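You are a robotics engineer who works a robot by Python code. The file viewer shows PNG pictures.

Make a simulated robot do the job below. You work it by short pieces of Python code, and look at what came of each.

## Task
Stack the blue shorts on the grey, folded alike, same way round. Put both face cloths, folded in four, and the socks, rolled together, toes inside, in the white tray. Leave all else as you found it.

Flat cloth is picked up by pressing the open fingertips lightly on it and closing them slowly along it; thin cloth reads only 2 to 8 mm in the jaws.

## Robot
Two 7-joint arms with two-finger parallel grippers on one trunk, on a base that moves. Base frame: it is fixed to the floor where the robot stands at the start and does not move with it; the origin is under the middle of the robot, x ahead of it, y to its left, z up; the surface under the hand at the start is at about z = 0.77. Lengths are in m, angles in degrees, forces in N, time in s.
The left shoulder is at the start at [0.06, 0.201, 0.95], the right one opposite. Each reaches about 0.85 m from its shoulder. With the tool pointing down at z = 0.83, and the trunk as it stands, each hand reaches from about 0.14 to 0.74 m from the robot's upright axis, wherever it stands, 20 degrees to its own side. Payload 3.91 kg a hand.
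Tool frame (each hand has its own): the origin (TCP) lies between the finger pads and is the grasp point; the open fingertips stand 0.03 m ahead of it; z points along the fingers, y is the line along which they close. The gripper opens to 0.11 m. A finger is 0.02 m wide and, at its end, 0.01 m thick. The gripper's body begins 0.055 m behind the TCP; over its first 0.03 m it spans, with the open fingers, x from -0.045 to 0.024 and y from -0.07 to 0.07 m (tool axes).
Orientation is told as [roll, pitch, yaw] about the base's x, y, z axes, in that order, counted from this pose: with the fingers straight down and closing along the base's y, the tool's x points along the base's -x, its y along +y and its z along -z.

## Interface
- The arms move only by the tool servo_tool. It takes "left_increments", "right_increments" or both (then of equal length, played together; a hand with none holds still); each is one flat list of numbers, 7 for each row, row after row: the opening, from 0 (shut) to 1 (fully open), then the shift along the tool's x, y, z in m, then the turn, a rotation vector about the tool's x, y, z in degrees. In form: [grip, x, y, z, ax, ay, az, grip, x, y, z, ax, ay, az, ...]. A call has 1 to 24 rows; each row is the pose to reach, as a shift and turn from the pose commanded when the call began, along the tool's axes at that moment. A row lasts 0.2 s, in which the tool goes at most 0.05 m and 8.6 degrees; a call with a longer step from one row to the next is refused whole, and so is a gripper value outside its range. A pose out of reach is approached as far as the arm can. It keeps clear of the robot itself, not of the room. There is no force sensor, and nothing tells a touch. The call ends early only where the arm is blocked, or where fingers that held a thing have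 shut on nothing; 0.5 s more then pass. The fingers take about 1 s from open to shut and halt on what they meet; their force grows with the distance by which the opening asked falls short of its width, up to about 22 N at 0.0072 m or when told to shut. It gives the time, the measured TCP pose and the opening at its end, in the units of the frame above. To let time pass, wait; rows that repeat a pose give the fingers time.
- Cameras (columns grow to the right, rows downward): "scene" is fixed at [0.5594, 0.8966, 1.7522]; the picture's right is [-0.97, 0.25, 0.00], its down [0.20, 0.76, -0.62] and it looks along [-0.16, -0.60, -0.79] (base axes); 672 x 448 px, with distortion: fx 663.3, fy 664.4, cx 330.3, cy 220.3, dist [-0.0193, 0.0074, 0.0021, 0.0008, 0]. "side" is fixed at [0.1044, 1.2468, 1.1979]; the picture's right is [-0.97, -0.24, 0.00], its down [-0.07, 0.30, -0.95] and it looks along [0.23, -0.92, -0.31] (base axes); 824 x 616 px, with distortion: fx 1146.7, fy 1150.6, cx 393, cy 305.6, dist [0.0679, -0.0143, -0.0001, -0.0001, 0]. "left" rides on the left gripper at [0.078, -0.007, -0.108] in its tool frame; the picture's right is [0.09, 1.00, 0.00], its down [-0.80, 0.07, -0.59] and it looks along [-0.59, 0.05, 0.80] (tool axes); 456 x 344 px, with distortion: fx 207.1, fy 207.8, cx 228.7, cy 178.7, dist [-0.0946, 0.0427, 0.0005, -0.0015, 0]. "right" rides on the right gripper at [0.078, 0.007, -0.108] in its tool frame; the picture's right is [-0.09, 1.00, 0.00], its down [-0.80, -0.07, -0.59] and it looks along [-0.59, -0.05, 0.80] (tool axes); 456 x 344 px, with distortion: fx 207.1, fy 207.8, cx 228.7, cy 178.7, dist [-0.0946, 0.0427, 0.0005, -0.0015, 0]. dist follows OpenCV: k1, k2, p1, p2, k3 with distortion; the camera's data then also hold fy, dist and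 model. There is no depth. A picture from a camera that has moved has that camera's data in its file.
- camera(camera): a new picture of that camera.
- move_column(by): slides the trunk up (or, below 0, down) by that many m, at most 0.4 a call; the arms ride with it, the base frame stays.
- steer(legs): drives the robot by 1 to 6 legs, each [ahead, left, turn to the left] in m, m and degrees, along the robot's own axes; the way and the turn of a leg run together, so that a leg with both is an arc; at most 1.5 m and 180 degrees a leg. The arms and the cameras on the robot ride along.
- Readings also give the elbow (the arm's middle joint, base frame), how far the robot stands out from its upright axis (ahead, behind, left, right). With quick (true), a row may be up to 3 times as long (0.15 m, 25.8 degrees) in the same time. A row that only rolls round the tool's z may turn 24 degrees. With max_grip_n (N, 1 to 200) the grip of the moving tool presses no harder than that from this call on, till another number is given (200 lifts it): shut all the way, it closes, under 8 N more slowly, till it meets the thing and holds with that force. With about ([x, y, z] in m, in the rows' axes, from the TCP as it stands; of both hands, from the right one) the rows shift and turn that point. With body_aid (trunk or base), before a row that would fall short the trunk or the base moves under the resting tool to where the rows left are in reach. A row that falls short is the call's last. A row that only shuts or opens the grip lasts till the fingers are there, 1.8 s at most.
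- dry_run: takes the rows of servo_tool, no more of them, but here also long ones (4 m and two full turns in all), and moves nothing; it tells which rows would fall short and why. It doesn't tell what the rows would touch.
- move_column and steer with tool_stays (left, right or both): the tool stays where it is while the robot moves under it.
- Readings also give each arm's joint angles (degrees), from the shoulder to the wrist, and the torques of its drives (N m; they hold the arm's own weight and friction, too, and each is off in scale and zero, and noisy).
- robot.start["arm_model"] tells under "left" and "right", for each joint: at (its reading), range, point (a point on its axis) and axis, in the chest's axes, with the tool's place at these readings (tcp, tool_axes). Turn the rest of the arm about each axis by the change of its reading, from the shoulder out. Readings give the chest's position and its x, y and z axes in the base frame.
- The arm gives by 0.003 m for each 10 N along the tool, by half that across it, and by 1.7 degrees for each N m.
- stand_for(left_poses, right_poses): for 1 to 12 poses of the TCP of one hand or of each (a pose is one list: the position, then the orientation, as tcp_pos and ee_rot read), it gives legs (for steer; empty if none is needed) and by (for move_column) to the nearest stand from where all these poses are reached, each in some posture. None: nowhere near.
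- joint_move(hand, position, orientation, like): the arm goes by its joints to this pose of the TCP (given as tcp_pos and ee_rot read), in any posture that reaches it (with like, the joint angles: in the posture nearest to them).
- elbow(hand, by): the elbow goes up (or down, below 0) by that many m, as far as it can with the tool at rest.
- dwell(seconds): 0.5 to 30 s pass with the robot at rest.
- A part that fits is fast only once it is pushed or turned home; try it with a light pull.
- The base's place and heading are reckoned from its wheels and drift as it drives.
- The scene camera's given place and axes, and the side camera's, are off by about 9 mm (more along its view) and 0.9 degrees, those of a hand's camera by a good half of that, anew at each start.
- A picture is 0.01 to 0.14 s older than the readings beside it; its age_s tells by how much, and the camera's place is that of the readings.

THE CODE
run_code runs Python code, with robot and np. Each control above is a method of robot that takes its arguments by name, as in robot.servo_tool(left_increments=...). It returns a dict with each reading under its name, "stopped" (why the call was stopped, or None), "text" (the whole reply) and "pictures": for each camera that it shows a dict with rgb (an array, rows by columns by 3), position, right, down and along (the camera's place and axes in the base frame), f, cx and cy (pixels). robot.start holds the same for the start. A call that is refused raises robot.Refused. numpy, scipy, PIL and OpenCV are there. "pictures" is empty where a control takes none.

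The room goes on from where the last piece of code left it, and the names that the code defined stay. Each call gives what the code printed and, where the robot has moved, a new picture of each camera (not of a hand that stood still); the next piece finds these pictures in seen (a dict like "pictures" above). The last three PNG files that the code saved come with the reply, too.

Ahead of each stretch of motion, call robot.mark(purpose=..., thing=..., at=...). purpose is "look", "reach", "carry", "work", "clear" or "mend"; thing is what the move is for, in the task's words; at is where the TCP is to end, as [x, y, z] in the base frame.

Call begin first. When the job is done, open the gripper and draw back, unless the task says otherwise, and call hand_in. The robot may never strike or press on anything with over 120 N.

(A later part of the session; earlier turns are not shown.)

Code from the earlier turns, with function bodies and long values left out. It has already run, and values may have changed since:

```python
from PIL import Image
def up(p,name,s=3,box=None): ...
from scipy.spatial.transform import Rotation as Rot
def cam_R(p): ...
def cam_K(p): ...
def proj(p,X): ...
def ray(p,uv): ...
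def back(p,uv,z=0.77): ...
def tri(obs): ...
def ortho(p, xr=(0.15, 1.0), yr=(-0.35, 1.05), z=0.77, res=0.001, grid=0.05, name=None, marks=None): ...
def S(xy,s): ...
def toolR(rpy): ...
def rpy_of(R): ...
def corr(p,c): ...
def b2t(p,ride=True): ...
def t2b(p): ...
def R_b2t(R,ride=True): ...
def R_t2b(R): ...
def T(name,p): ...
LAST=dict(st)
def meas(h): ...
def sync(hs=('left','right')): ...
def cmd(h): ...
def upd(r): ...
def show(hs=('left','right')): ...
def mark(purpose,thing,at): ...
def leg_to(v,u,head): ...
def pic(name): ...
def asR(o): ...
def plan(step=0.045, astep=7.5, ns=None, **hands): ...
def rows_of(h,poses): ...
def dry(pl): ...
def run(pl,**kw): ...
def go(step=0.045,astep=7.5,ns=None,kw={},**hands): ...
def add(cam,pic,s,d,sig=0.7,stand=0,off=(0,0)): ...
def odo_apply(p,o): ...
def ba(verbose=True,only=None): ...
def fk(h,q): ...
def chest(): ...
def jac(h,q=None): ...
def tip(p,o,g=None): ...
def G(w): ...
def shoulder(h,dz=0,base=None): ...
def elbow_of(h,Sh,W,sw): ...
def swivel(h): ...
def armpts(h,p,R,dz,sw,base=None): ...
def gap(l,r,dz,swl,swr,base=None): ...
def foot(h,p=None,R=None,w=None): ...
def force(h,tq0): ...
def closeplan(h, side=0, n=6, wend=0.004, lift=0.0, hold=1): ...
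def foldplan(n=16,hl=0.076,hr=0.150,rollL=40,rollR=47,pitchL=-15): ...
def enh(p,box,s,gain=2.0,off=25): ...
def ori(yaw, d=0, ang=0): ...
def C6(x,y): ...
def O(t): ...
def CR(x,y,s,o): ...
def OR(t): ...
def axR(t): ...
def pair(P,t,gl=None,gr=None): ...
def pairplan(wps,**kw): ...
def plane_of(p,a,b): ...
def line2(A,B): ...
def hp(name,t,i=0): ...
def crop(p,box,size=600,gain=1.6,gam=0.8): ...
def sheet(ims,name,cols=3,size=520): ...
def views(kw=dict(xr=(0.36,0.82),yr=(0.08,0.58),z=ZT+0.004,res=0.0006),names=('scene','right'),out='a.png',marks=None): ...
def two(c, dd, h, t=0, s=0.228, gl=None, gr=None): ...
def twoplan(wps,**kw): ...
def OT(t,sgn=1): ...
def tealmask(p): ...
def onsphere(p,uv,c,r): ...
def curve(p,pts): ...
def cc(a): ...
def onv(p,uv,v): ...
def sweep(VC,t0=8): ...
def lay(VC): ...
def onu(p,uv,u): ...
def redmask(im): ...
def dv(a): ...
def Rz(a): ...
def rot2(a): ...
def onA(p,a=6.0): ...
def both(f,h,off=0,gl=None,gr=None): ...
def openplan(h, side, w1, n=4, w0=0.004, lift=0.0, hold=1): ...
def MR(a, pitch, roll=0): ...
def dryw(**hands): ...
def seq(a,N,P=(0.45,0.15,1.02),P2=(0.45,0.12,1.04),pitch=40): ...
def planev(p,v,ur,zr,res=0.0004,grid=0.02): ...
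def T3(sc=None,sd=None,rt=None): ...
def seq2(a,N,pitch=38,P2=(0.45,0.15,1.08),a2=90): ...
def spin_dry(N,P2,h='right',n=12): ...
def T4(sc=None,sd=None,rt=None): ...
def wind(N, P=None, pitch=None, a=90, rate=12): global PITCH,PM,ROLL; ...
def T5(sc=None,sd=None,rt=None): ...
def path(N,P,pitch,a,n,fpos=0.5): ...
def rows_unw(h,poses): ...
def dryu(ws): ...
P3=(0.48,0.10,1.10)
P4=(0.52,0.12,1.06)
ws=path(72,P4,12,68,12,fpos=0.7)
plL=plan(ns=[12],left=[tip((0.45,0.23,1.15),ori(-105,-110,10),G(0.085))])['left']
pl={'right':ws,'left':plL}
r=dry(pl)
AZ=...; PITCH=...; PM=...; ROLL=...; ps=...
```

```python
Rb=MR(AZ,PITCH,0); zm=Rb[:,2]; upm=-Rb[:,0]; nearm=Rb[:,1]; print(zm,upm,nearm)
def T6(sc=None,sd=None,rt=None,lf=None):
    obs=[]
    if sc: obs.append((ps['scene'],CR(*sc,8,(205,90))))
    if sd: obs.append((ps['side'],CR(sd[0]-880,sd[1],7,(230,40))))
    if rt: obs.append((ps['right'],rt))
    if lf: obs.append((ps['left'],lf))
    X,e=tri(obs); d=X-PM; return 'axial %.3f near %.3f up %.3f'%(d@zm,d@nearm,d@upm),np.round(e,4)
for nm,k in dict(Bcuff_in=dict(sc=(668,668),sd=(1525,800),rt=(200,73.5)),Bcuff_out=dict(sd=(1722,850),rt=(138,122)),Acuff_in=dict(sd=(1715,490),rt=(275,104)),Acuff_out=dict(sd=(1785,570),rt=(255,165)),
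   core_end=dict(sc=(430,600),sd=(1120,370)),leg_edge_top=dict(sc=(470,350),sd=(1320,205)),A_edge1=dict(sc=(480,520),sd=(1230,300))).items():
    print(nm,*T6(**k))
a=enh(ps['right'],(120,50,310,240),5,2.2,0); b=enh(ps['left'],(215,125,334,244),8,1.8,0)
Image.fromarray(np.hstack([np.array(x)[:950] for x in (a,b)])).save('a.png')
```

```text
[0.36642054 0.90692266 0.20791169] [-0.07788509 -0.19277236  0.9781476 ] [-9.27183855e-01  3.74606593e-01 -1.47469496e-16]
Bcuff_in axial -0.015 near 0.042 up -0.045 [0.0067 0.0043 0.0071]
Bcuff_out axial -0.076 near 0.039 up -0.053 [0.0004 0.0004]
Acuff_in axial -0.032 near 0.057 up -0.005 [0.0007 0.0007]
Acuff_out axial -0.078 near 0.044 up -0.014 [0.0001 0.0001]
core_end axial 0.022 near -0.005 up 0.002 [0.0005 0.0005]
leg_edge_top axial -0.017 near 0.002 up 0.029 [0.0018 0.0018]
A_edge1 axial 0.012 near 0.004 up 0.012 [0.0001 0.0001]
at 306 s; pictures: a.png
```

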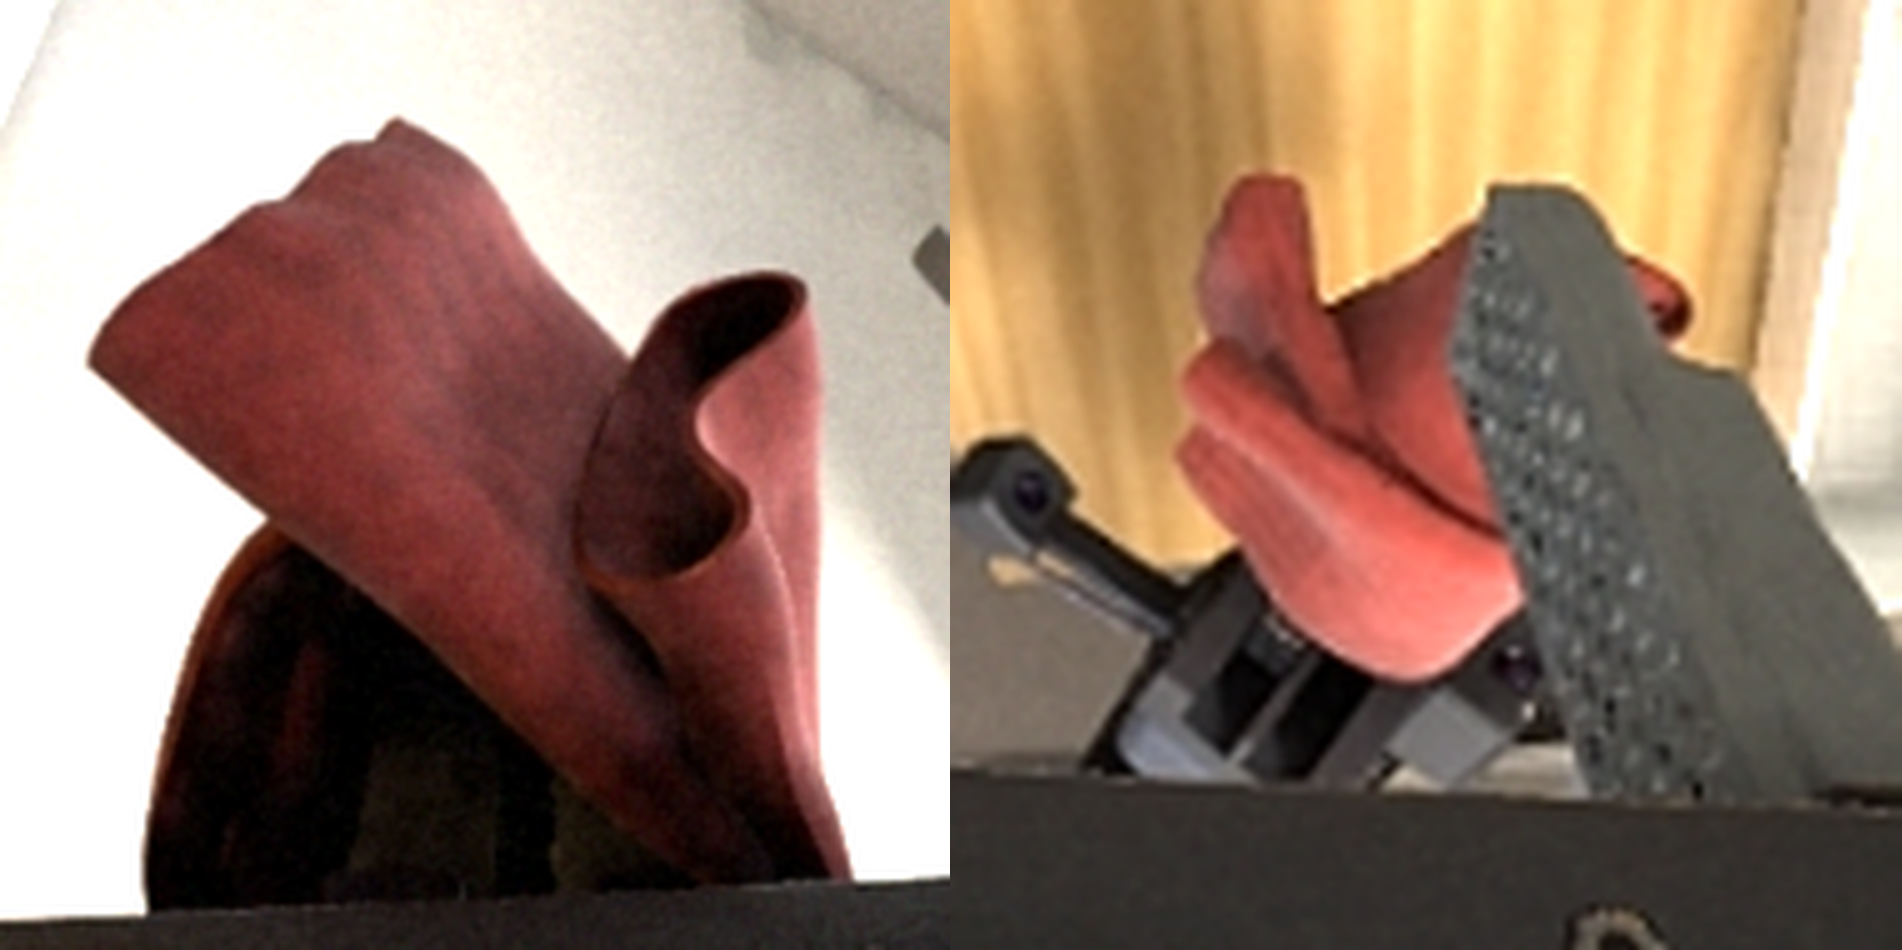

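```python
def MP(ax,near,up_): return PM+zm*ax+nearm*near+upm*up_
RLg=ori(-112,-112,10)
tgL=MP(-0.042,0.013,-0.018)
pl=plan(step=[0.03,0.02],astep=6,left=[tip(tgL-0.085*RLg[:,2],RLg,G(0.10)),tip(tgL,RLg,G(0.10))])
r=dry(pl)
if 'every row' in r['text']:
    mark('reach','socks, roll',tgL-0.03*RLg[:,2])
    run(pl); show()
    ps={n:pic(n) for n in ('scene','side','right','left')}
    a=enh(ps['left'],(110,70,350,230),4,1.8,0); b=enh(ps['side'],(220,10,400,170),4,1.8,0)
    Image.fromarray(np.hstack([np.array(x)[:640] for x in (a,b)])).save('a.png')
```

```text
DRY n=10: left hand would fall short: row 1, 2, 3, 4, 5, 6, 7, 8, 9, 10 (row 1: joint 1 at its end (1 is at the shoulder); short by 0.006 m and 1.0 degrees; another posture of the arm reaches the last pose; with body_aid the robot looks for a place from which the rows are in reach)
at 306 s; pictures: scene, side
```

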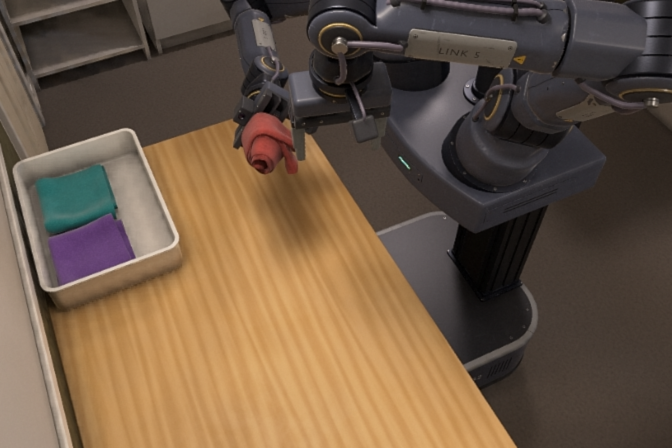

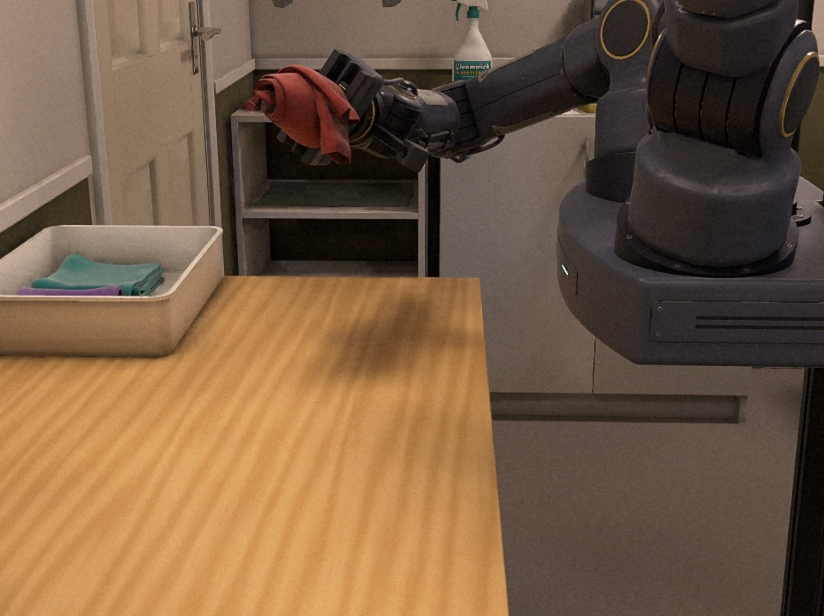

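```python
from scipy.optimize import least_squares
print([k for k in LAST if 'chest' in k], {k:LAST[k] for k in LAST if 'chest' in k})
AM=robot.start['arm_model']
def FKc(h,q):
    m=AM[h]; M=np.eye(4); pts=[]
    for j in range(7):
        a=np.array(m['axis'][j]); a/=np.linalg.norm(a); c=np.array(m['point'][j]); R=Rot.from_rotvec(a*np.radians(q[j]-m['at'][j])).as_matrix()
        pts.append(M[:3,:3]@c+M[:3,3]); T_=np.eye(4); T_[:3,:3]=R; T_[:3,3]=c-R@c; M=M@T_
    return M[:3,:3]@m['tcp']+M[:3,3],M[:3,:3]@np.array(m['tool_axes']).T,pts
```

```text
['chest position', 'chest axes'] {'chest position': [0.0546, 0.0283, 1.0901], 'chest axes': [[0.9837, 0.1798, -0.0018], [-0.1798, 0.9837, -0.0003], [0.0017, 0.0006, 1.0]]}
at 306 s; pictures: none, as the robot has not moved
```

```python
def FK(h,q):
    p,R,pts=FKc(h,q); C=np.array(LAST['chest axes']).T; o=np.array(LAST['chest position'])
    return b2t(o+C@p),R_b2t(C@R),[b2t(o+C@x) for x in pts]
qL=np.array(LAST['left_joint angles']); p,R,pts=FK('left',qL); print(p-meas('left')[0],np.degrees(Rot.from_matrix(R.T@meas('left')[1]).magnitude()))
def IK(h,p,R,q0,w=0.0005):
    lo,hi=np.array(AM[h]['range']).T
    def f(q):
        p_,R_,_=FK(h,q); return np.r_[(p_-p),0.2*Rot.from_matrix(R.T@R_).as_rotvec(),w*np.radians(q-q0)]
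    s=least_squares(f,np.clip(q0,lo+1,hi-1),bounds=(lo,hi)); return s.x,np.abs(s.fun[:6]).max()
pre=tip(tgL-0.10*RLg[:,2],RLg)
for q0 in ([-60,20,-50,85,-5,80,-125],[-40,25,-20,85,-15,80,-125],[-80,20,-60,85,0,80,-110]):
    q1,e=IK('left',pre[0],pre[1],np.array(q0,float)); print(np.round(q1,1),e,'elbow',np.round(FK('left',q1)[2][3],3))
    for s in np.linspace(0,1,6):
        p,R,pts=FK('left',qL+(q1-qL)*s); print('   ',np.round(p+0.03*R[:,2],3),np.round(R[:,2],2),np.round(pts[3],3))
```

```text
[-0.00160593 -0.00098139  0.00067971] 0.1138064886191024
[ -56.1   28.5  -49.9   83.7   11.5   82.8 -104.2] 4.534380783687163e-07 elbow [0.212 0.193 1.415]
    [0.449 0.229 1.151] [-0.06 -0.16 -0.99] [0.19  0.419 1.354]
    [0.441 0.226 1.193] [ 0.04 -0.18 -0.98] [0.145 0.387 1.382]
    [0.441 0.204 1.217] [ 0.1  -0.17 -0.98] [0.124 0.339 1.406]
    [0.453 0.171 1.216] [ 0.1  -0.15 -0.98] [0.129 0.284 1.422]
    [0.475 0.136 1.187] [ 0.04 -0.14 -0.99] [0.16  0.232 1.426]
    [0.5   0.106 1.132] [-0.07 -0.16 -0.98] [0.212 0.193 1.415]
[-39.8  23.1 -24.5  83.7   0.2  81.8 -94.6] 6.635259946443707e-07 elbow [0.224 0.244 1.412]
    [0.449 0.229 1.151] [-0.06 -0.16 -0.99] [0.19  0.419 1.354]
    [0.444 0.228 1.198] [ 0.08 -0.17 -0.98] [0.144 0.394 1.378]
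    [0.445 0.207 1.224] [ 0.15 -0.14 -0.98] [0.123 0.351 1.401]
    [0.458 0.173 1.221] [ 0.14 -0.11 -0.98] [0.132 0.303 1.417]
    [0.479 0.137 1.188] [ 0.07 -0.11 -0.99] [0.168 0.264 1.422]
    [0.5   0.106 1.132] [-0.07 -0.16 -0.98] [0.224 0.244 1.412]
[ -60.    31.1  -57.1   83.7   15.5   83.6 -107.6] 5.770273653338265e-07 elbow [0.209 0.175 1.414]
    [0.449 0.229 1.151] [-0.06 -0.16 -0.99] [0.19  0.419 1.354]
    [0.44  0.225 1.192] [ 0.03 -0.18 -0.98] [0.145 0.385 1.384]
    [0.439 0.203 1.216] [ 0.08 -0.17 -0.98] [0.123 0.333 1.408]
    [0.45  0.171 1.215] [ 0.08 -0.15 -0.98] [0.127 0.275 1.424]
    [0.473 0.136 1.187] [ 0.03 -0.14 -0.99] [0.158 0.219 1.427]
    [0.5   0.106 1.132] [-0.07 -0.16 -0.98] [0.209 0.175 1.414]
at 306 s; pictures: none, as the robot has not moved
```

```python
Rh=np.diag([-1.,1,-1]); rpy_b=Rot.from_matrix(R_t2b(pre[1])@Rh.T).as_euler('xyz',degrees=True)
assert np.allclose(toolR(rpy_b),R_t2b(pre[1]),atol=1e-6)
mark('reach','socks, roll',tgL-0.03*RLg[:,2])
r=upd(robot.joint_move(hand='left',position=[float(x) for x in t2b(pre[0])],orientation=[float(x) for x in rpy_b],like=[-56,28,-50,84,11,83,-104]))
sync(['left']); show()
pl=plan(step=0.018,astep=6,left=[tip(tgL-0.065*RLg[:,2],RLg,G(0.10)),tip(tgL,RLg,G(0.10))])
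r=dry(pl)
if 'every row' in r['text']:
    run(pl); show()
ps={n:pic(n) for n in ('scene','side','right','left')}
a=enh(ps['left'],(110,70,350,230),4,1.8,0); b=enh(ps['side'],(220,10,400,170),4,1.8,0)
Image.fromarray(np.hstack([np.array(x)[:640] for x in (a,b)])).save('a.png')
```

```text
left p [0.5029 0.1114 1.1615] rpy [   0.    -9.9 -111.8] w 0.0849 err mm [0. 0. 0.] q [-57.4, 28.7, -51.5, 84.0, 12.0, 82.8, -104.5] tq [-3.2, -6.72, 0.59, -7.5, 0.35, 0.09, 0.23] elb [0.21  0.191 1.416]
right p [0.5093 0.0923 1.0536] rpy [104.3 -32.4 -29.6] w 0.0043 err mm [ 0.3 -0.5 -0.2] q [45.1, 97.8, 72.9, 118.1, 131.8, 8.2, 173.5] tq [-4.09, -10.35, 6.68, 2.62, -0.04, 0.62, 0.02] elb [ 0.356 -0.393  0.967]
t 309.8 stopped None base [0.063 0.019] -0.2 chest z 1.0906 out [0.51, 0.29, 0.3, 0.48]
DRY n=6: every row is in reach
left p [0.4952 0.0943 1.0632] rpy [-1.000e-01 -9.900e+00 -1.123e+02] w 0.0998 err mm [-0.7 -0.7 -0. ] q [-54.5, 33.9, -47.8, 96.7, 15.8, 65.9, -108.0] tq [-3.77, -8.82, -0.06, -6.8, 0.23, 0.21, 0.29] elb [0.231 0.17  1.407]
right p [0.5092 0.0921 1.0535] rpy [104.3 -32.4 -29.7] w 0.0043 err mm [ 0.2 -0.7 -0.3] q [45.1, 97.8, 72.9, 118.1, 131.8, 8.2, 173.5] tq [-4.53, -10.87, 7.08, 2.77, 0.06, 0.71, 0.03] elb [ 0.356 -0.393  0.967]
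t 311.5 stopped None base [0.063 0.019] -0.2 chest z 1.0905 out [0.5, 0.29, 0.3, 0.48]
at 311 s; pictures: scene, left, side, a.png
```

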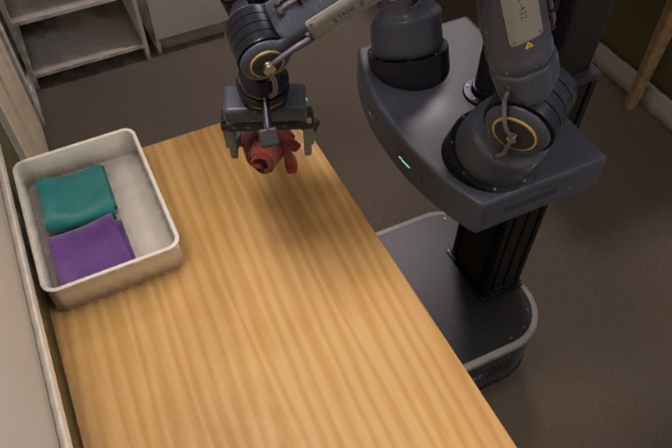

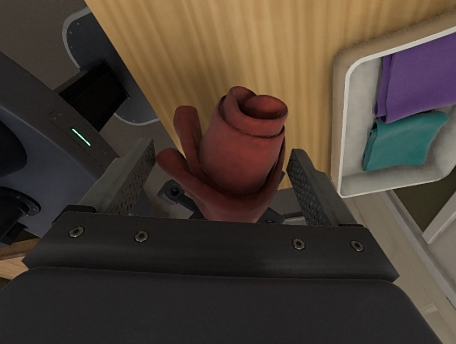

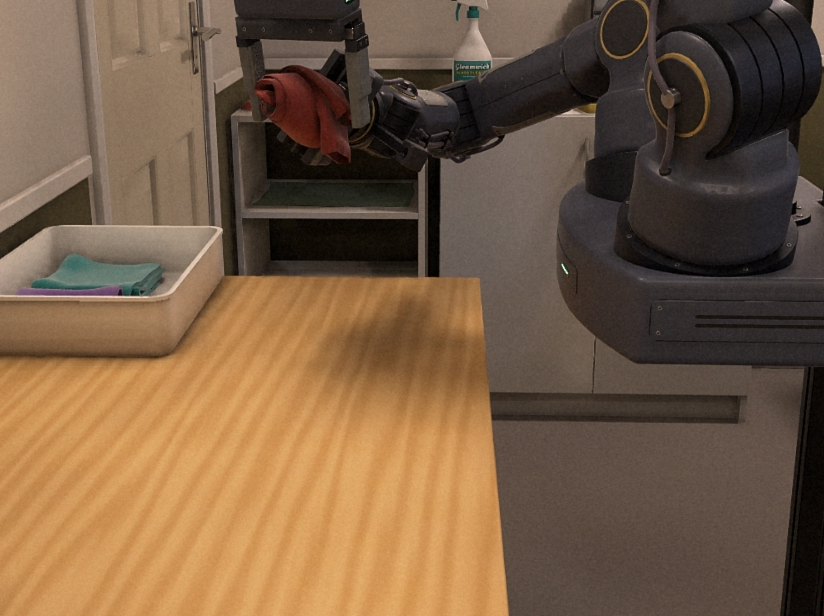

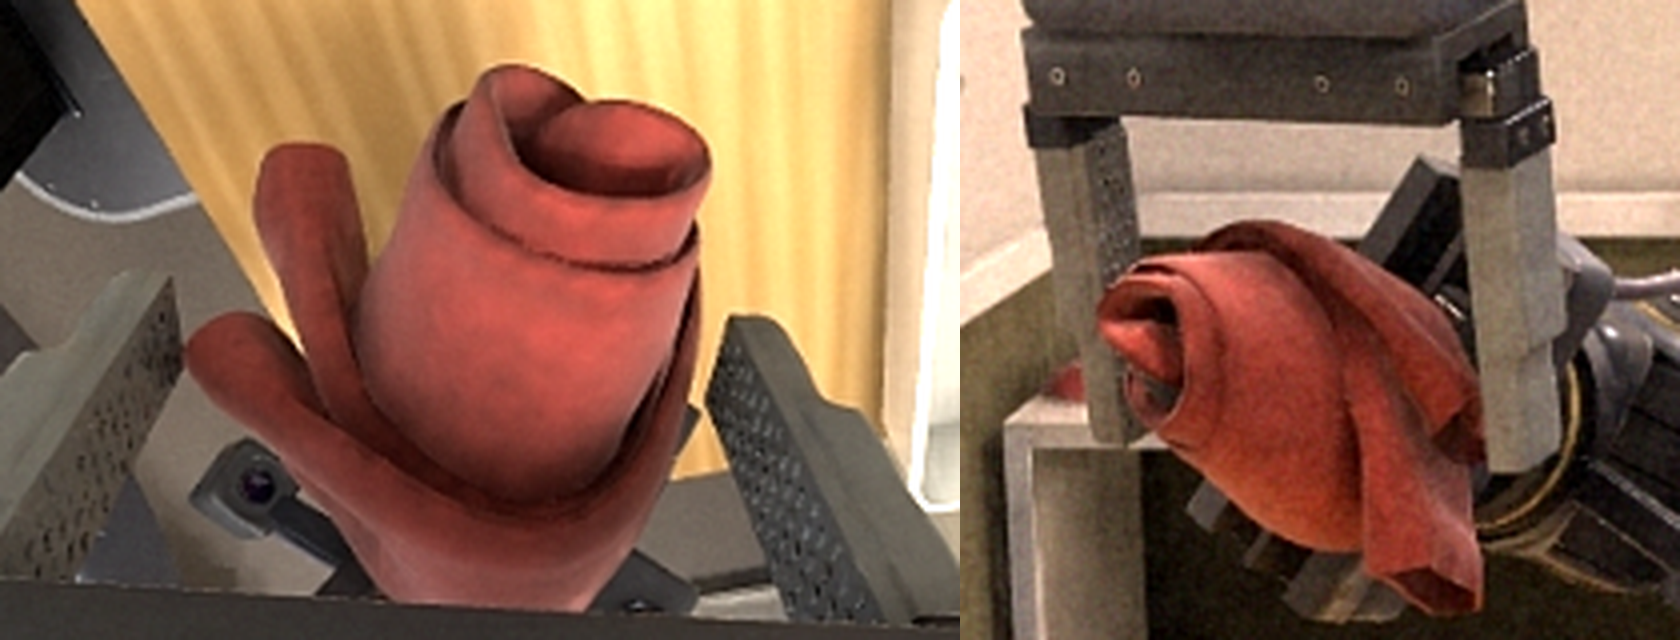

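```python
tgL2=MP(-0.044,0.003,-0.027)
pl=plan(ns=[6,1],left=[tip(tgL2,RLg,G(0.057)),tip(tgL2,RLg,G(0.057))])
mark('reach','socks, roll',tgL2-0.03*RLg[:,2])
run(pl,max_grip_n=10); show()
ps={n:pic(n) for n in ('scene','side','right','left')}
a=enh(ps['left'],(130,70,330,230),4,1.8,0); b=enh(ps['side'],(230,20,390,180),4,1.8,0); c=enh(ps['right'],(140,70,280,230),4,2.4,0)
Image.fromarray(np.hstack([np.array(x)[:640] for x in (a,b,c)])).save('a.png')
```

```text
left p [0.5045 0.0903 1.0538] rpy [  -0.2   -9.9 -112.3] w 0.0719 err mm [-0.6 -1.  -0.2] q [-52.6, 36.0, -46.5, 95.3, 16.9, 65.2, -108.7] tq [-3.34, -8.76, 0.01, -6.74, 0.33, 0.17, 0.17] elb [0.242 0.163 1.402]
right p [0.5092 0.0922 1.0537] rpy [104.4 -32.4 -29.7] w 0.0043 err mm [ 0.2 -0.6 -0.1] q [45.1, 97.7, 72.9, 118.1, 131.9, 8.2, 173.5] tq [-4.27, -10.16, 6.82, 2.52, -0.04, 0.68, 0.03] elb [ 0.356 -0.393  0.967]
t 313.3 stopped None base [0.063 0.019] -0.2 chest z 1.0905 out [0.51, 0.29, 0.3, 0.48]
at 313 s; pictures: scene, left, side, a.png
```

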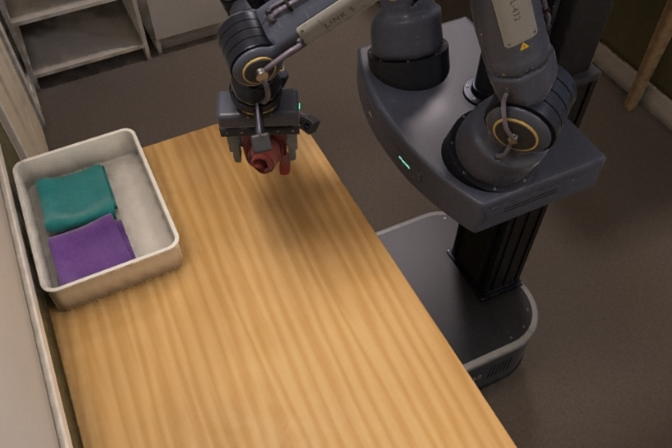

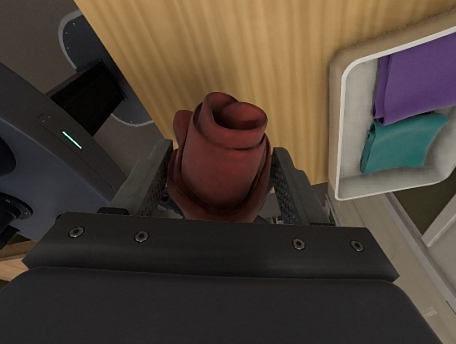

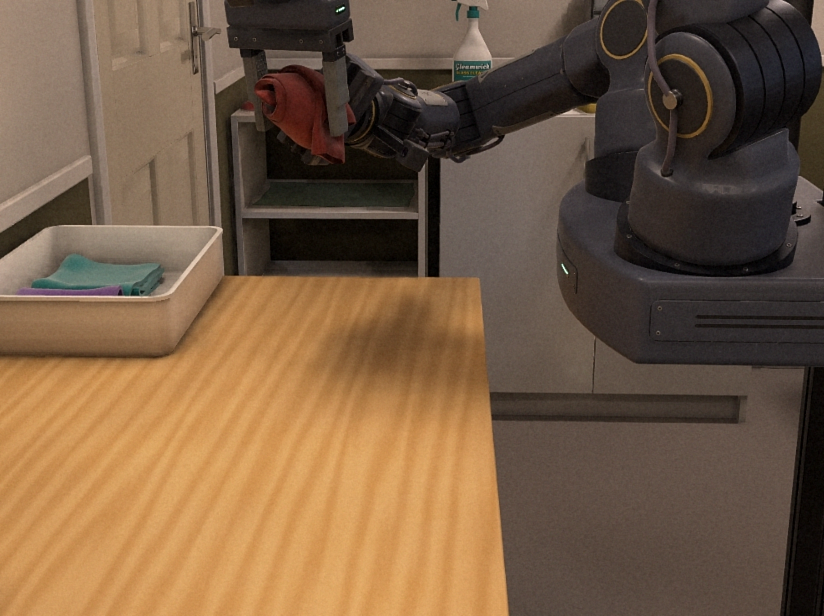

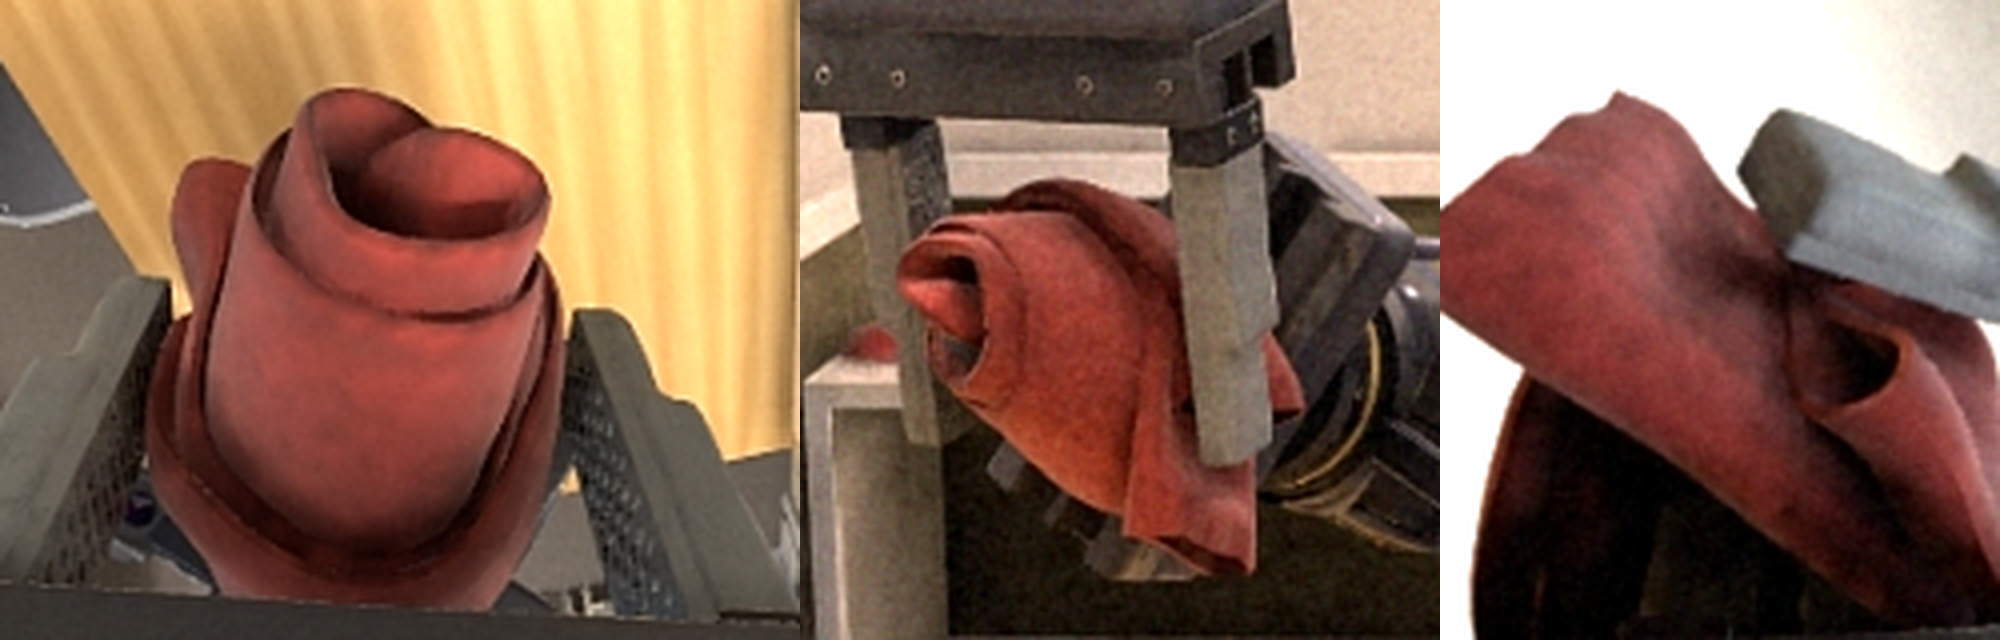

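```python
pL_,RL_=cmd('left'); pR_,RR_=cmd('right')
mark('clear','socks, roll',pR_-0.11*RR_[:,2])
run({'left':[(pL_,RL_,G(0.057))]*4}); show()
if LAST['left_width']<0.062:
    run({'right':[(pR_,RR_,G(0.0125))]*3}); show()
ps={n:pic(n) for n in ('scene','side','right','left')}
a=enh(ps['left'],(130,70,330,230),4,1.8,0); b=enh(ps['side'],(230,20,390,180),4,1.8,0); c=enh(ps['right'],(140,70,280,230),4,2.4,0)
Image.fromarray(np.hstack([np.array(x)[:640] for x in (a,b,c)])).save('a.png')
```

```text
left p [0.5045 0.0905 1.054 ] rpy [   0.    -9.9 -112.4] w 0.0562 err mm [-0.7 -0.8  0. ] q [-52.6, 35.9, -46.4, 95.4, 16.8, 65.0, -108.7] tq [-3.74, -9.37, -0.25, -6.16, 0.22, 0.13, 0.24] elb [0.242 0.164 1.402]
right p [0.5092 0.0922 1.0536] rpy [104.3 -32.4 -29.6] w 0.0043 err mm [ 0.2 -0.6 -0.2] q [45.0, 97.7, 72.9, 118.1, 131.9, 8.3, 173.5] tq [-3.92, -10.26, 7.09, 2.52, -0.05, 0.7, -0.01] elb [ 0.356 -0.393  0.967]
t 314.4 stopped None base [0.063 0.019] -0.2 chest z 1.0905 out [0.51, 0.29, 0.3, 0.48]
left p [0.5046 0.0907 1.0541] rpy [   0.    -9.9 -112.3] w 0.0567 err mm [-0.6 -0.6  0.1] q [-52.6, 35.8, -46.4, 95.5, 16.8, 65.0, -108.7] tq [-3.78, -9.12, -0.32, -5.45, 0.14, 0.63, 0.2] elb [0.242 0.164 1.402]
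right p [0.5088 0.0926 1.0534] rpy [104.3 -32.3 -29.6] w 0.0114 err mm [-0.2 -0.2 -0.4] q [45.0, 97.7, 72.8, 118.2, 131.9, 8.4, 173.5] tq [-3.36, -10.78, 6.58, 1.02, -0.02, 1.05, -0.06] elb [ 0.356 -0.393  0.967]
t 315.5 stopped None base [0.063 0.019] -0.2 chest z 1.0905 out [0.51, 0.29, 0.3, 0.48]
at 316 s; pictures: scene, right, left, side, a.png
```

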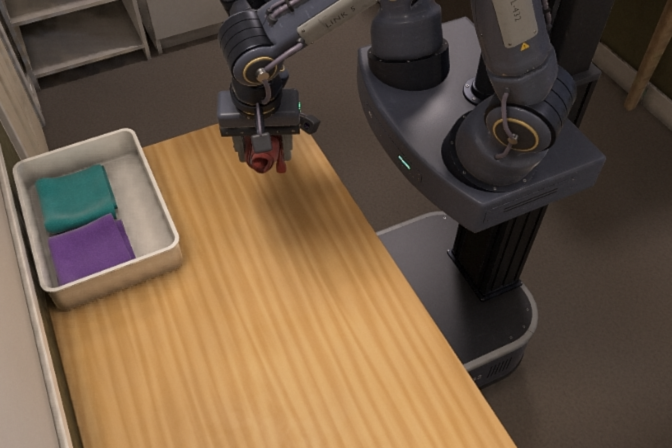

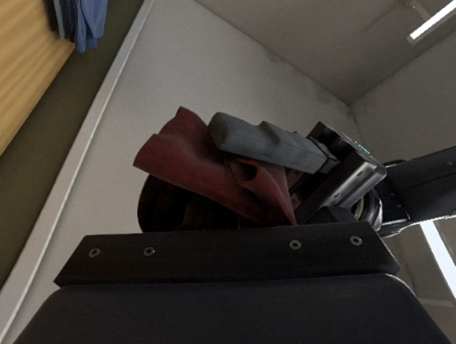

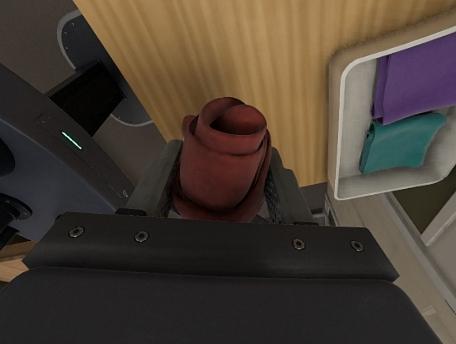

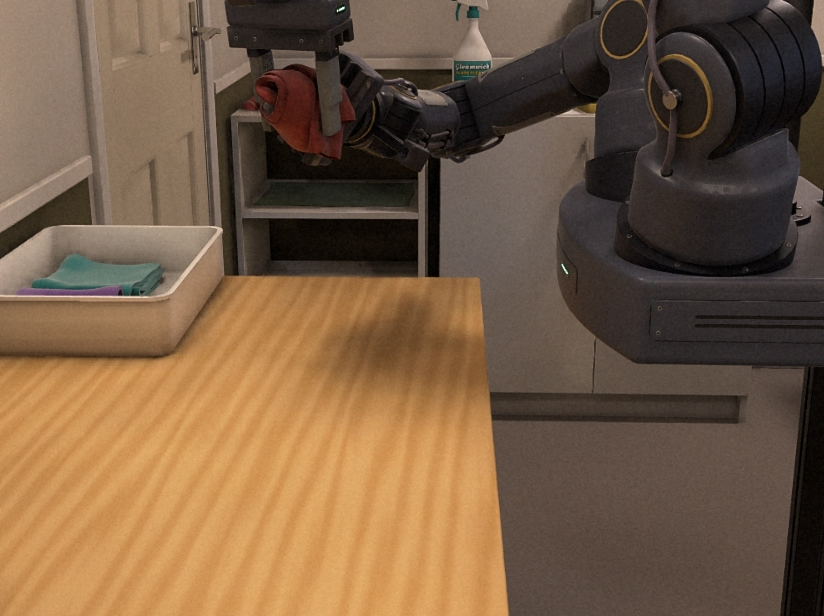

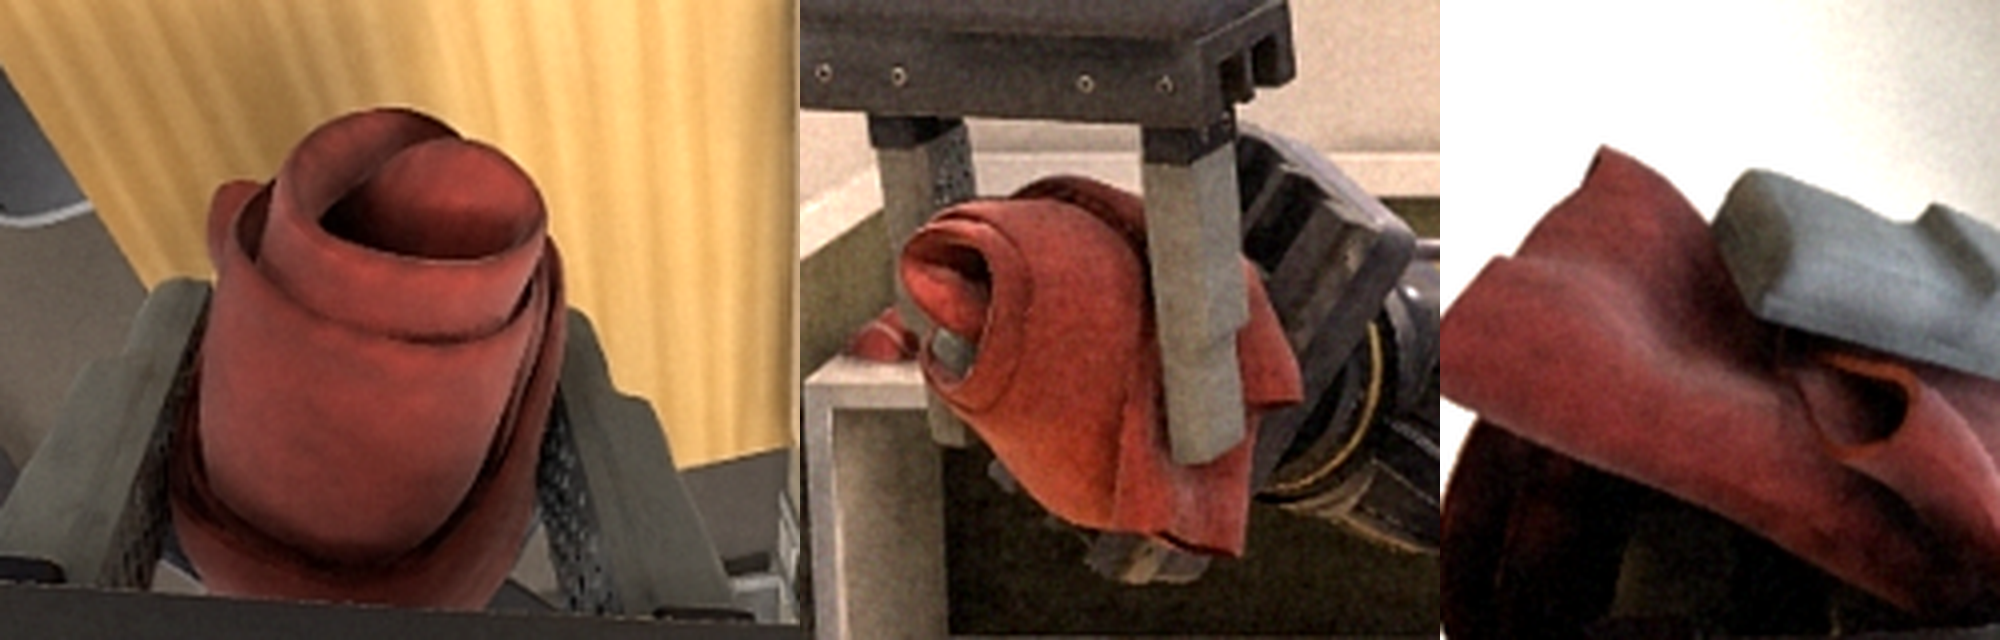

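```python
pR_,RR_=cmd('right')
pl={'right':[(pR_-RR_[:,2]*0.025*k/5,RR_,G(0.0125)) for k in range(1,6)]}
r=dry({'right':[(pR_-RR_[:,2]*0.1*k/5,RR_,G(0.0125)) for k in range(1,6)]})
if 'every row' in r['text']:
    run(pl); show()
    ps={n:pic(n) for n in ('scene','side','right','left')}
    a=enh(ps['left'],(130,70,330,230),4,1.8,0); b=enh(ps['side'],(230,20,390,180),4,1.8,0); c=enh(ps['right'],(140,70,280,230),4,2.4,0)
    Image.fromarray(np.hstack([np.array(x)[:640] for x in (a,b,c)])).save('a.png')
```

```text
DRY n=5: every row is in reach
left p [0.5042 0.09   1.0542] rpy [ 1.000e-01 -9.900e+00 -1.124e+02] w 0.0566 err mm [-1.  -1.2  0.2] q [-52.6, 35.9, -46.4, 95.5, 16.9, 64.9, -108.7] tq [-3.34, -9.43, -0.93, -6.32, -0.19, 0.56, 0.28] elb [0.242 0.164 1.402]
right p [0.5002 0.0701 1.0485] rpy [104.3 -32.2 -29.6] w 0.0118 err mm [ 0.4 -0.  -0.1] q [50.7, 100.0, 74.1, 120.6, 139.4, 4.1, 163.8] tq [-2.65, -9.58, 6.86, 1.73, 0.01, 0.83, -0.09] elb [ 0.33  -0.407  0.948]
t 316.8 stopped None base [0.063 0.019] -0.2 chest z 1.0908 out [0.51, 0.29, 0.3, 0.5]
at 317 s; pictures: scene, right, side, a.png
```

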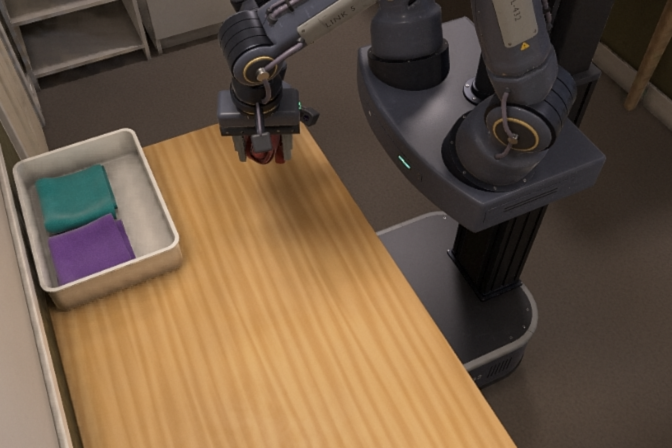

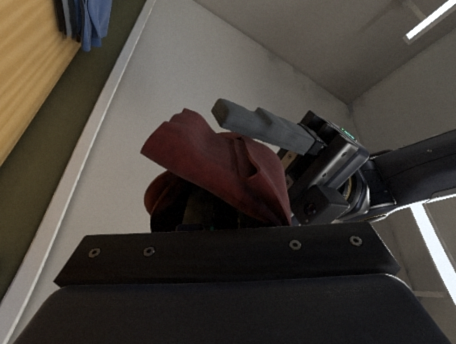

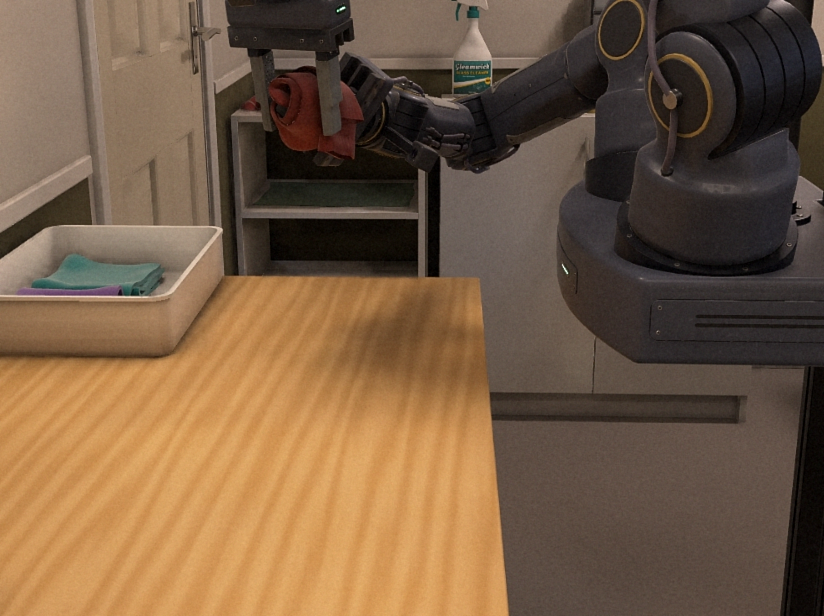

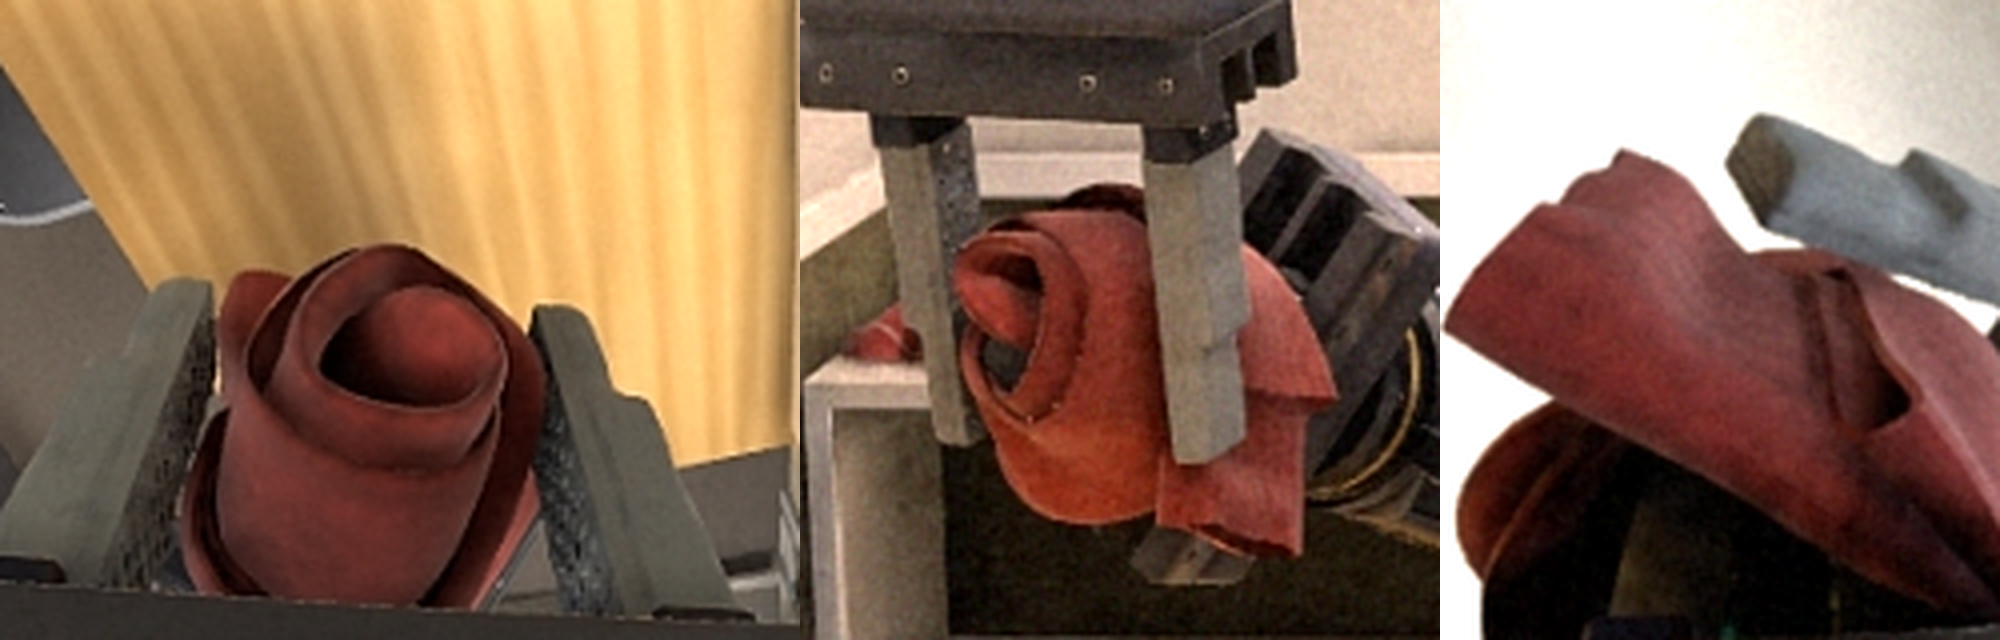

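```python
t_a=MP(-0.046,0.010,-0.018); t_b=MP(-0.063,0.010,-0.014); t_c=MP(-0.066,0.001,-0.025)
pl=plan(step=0.012,ns=[3,2,6,5],left=[tip(t_a,RLg,G(0.088)),tip(t_b,RLg,G(0.088)),tip(t_c,RLg,0.0),tip(t_c,RLg,0.0)])
r=dry(pl)
if 'every row' in r['text']:
    mark('mend','socks, roll',t_c-0.03*RLg[:,2])
    run(pl,max_grip_n=5); show()
    ps={n:pic(n) for n in ('scene','side','right','left')}
    a=enh(ps['left'],(130,70,330,230),4,1.8,0); b=enh(ps['side'],(230,20,390,180),4,1.8,0); c=enh(ps['right'],(140,70,280,230),4,2.4,0)
    Image.fromarray(np.hstack([np.array(x)[:640] for x in (a,b,c)])).save('a.png')
```

```text
DRY n=16: every row is in reach
left p [0.4984 0.0696 1.0521] rpy [   0.    -9.9 -112.4] w 0.0538 err mm [-0.4 -0.5  0.7] q [-54.9, 37.1, -46.1, 95.7, 17.9, 64.4, -106.6] tq [-3.4, -8.73, -0.08, -5.91, 0.35, 0.31, 0.21] elb [0.239 0.153 1.402]
right p [0.5001 0.0698 1.0479] rpy [104.4 -32.3 -29.6] w 0.0117 err mm [ 0.2 -0.3 -0.7] q [50.8, 100.1, 74.1, 120.7, 139.3, 4.0, 163.7] tq [-3.65, -9.68, 6.15, 2.53, -0.01, 0.62, -0.05] elb [ 0.33  -0.407  0.947]
t 323.5 stopped None base [0.063 0.019] -0.2 chest z 1.0909 out [0.5, 0.29, 0.3, 0.5]
at 324 s; pictures: scene, left, side, a.png
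```

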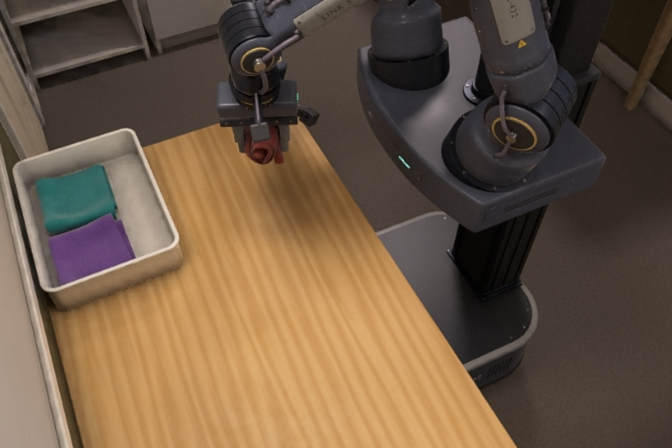

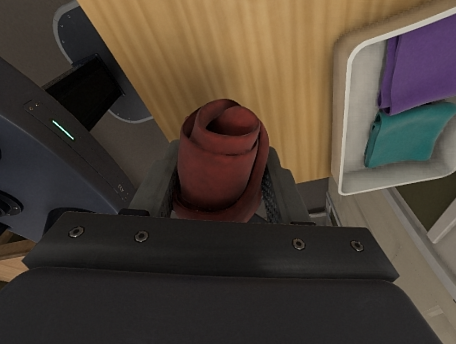

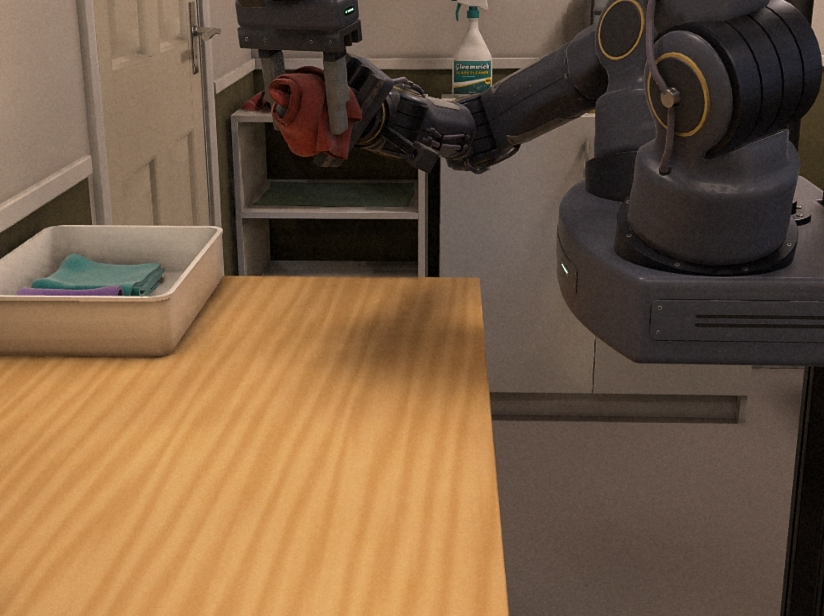

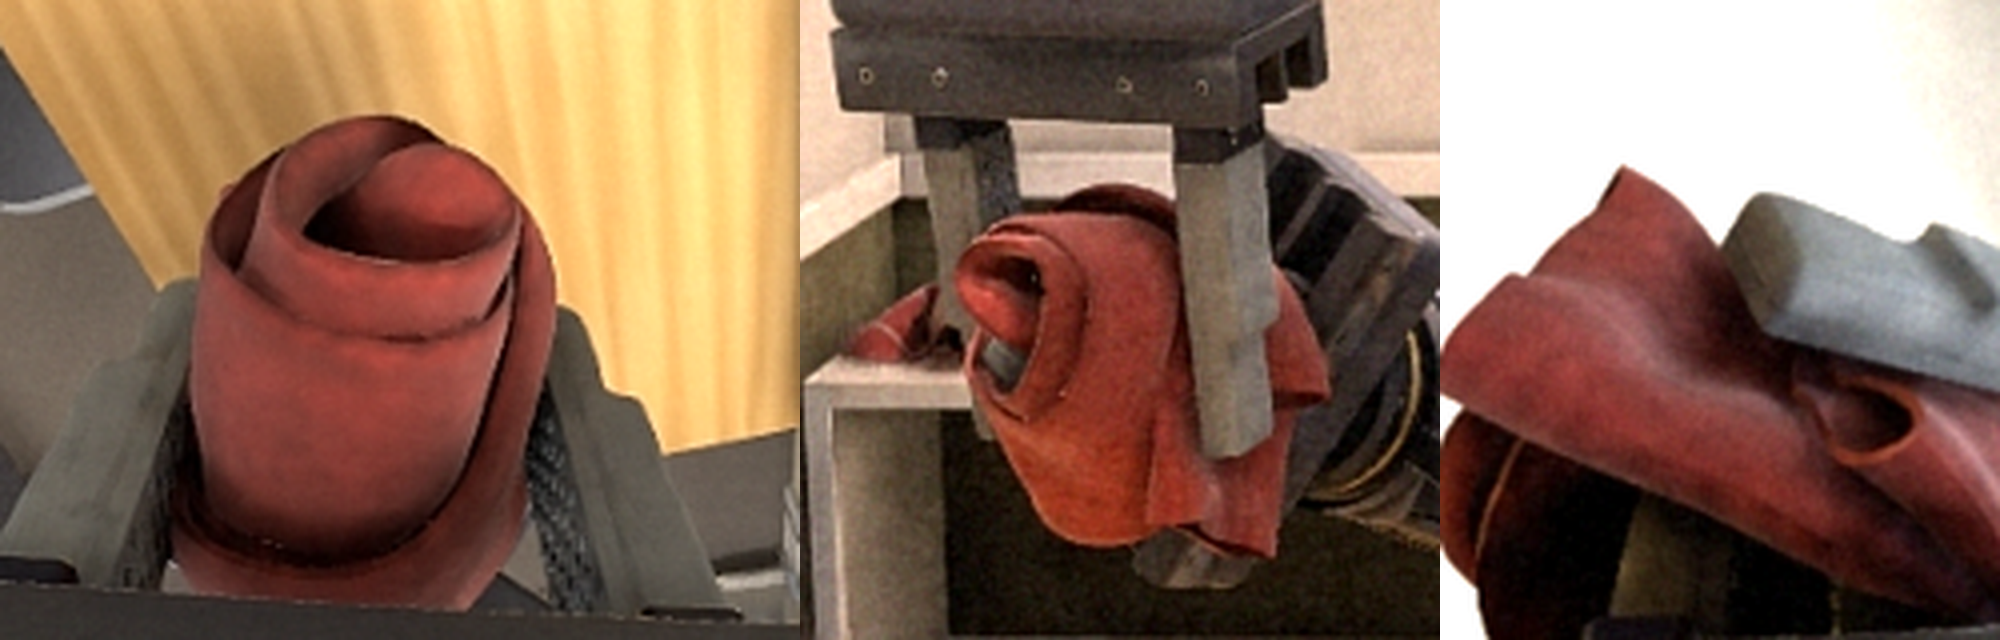

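```python
def snap():
    global ps
    ps={n:pic(n) for n in ('scene','side','right','left')}
    a=enh(ps['left'],(130,70,330,230),4,1.8,0); b=enh(ps['side'],(230,20,390,180),4,1.8,0); c=enh(ps['right'],(140,70,280,230),4,2.4,0)
    Image.fromarray(np.hstack([np.array(x)[:640] for x in (a,b,c)])).save('a.png')
pR_,RR_=cmd('right')
mark('clear','socks, roll',pR_-0.10*RR_[:,2])
run({'right':[(pR_-RR_[:,2]*0.02*max(0,k-1)/7,RR_,G(0.0125)) for k in range(1,9)]}); show(); snap()
```

```text
left p [0.4976 0.0684 1.052 ] rpy [   0.2  -10.1 -112.3] w 0.0508 err mm [-1.2 -1.8  0.6] q [-55.0, 36.9, -46.0, 96.0, 18.1, 64.0, -106.5] tq [-2.84, -9.77, -0.98, -5.18, -0.35, 0.43, 0.23] elb [0.238 0.154 1.402]
right p [0.4924 0.053  1.044 ] rpy [104.4 -32.2 -29.5] w 0.0113 err mm [-0.2  1.  -0.4] q [55.0, 100.8, 74.3, 122.5, 138.8, 1.3, 163.3] tq [-2.2, -10.26, 6.49, 1.74, 0.02, 0.89, -0.12] elb [ 0.309 -0.418  0.938]
t 325.9 stopped None base [0.063 0.019] -0.2 chest z 1.0909 out [0.5, 0.29, 0.3, 0.51]
at 326 s; pictures: scene, right, left, side, a.png
```

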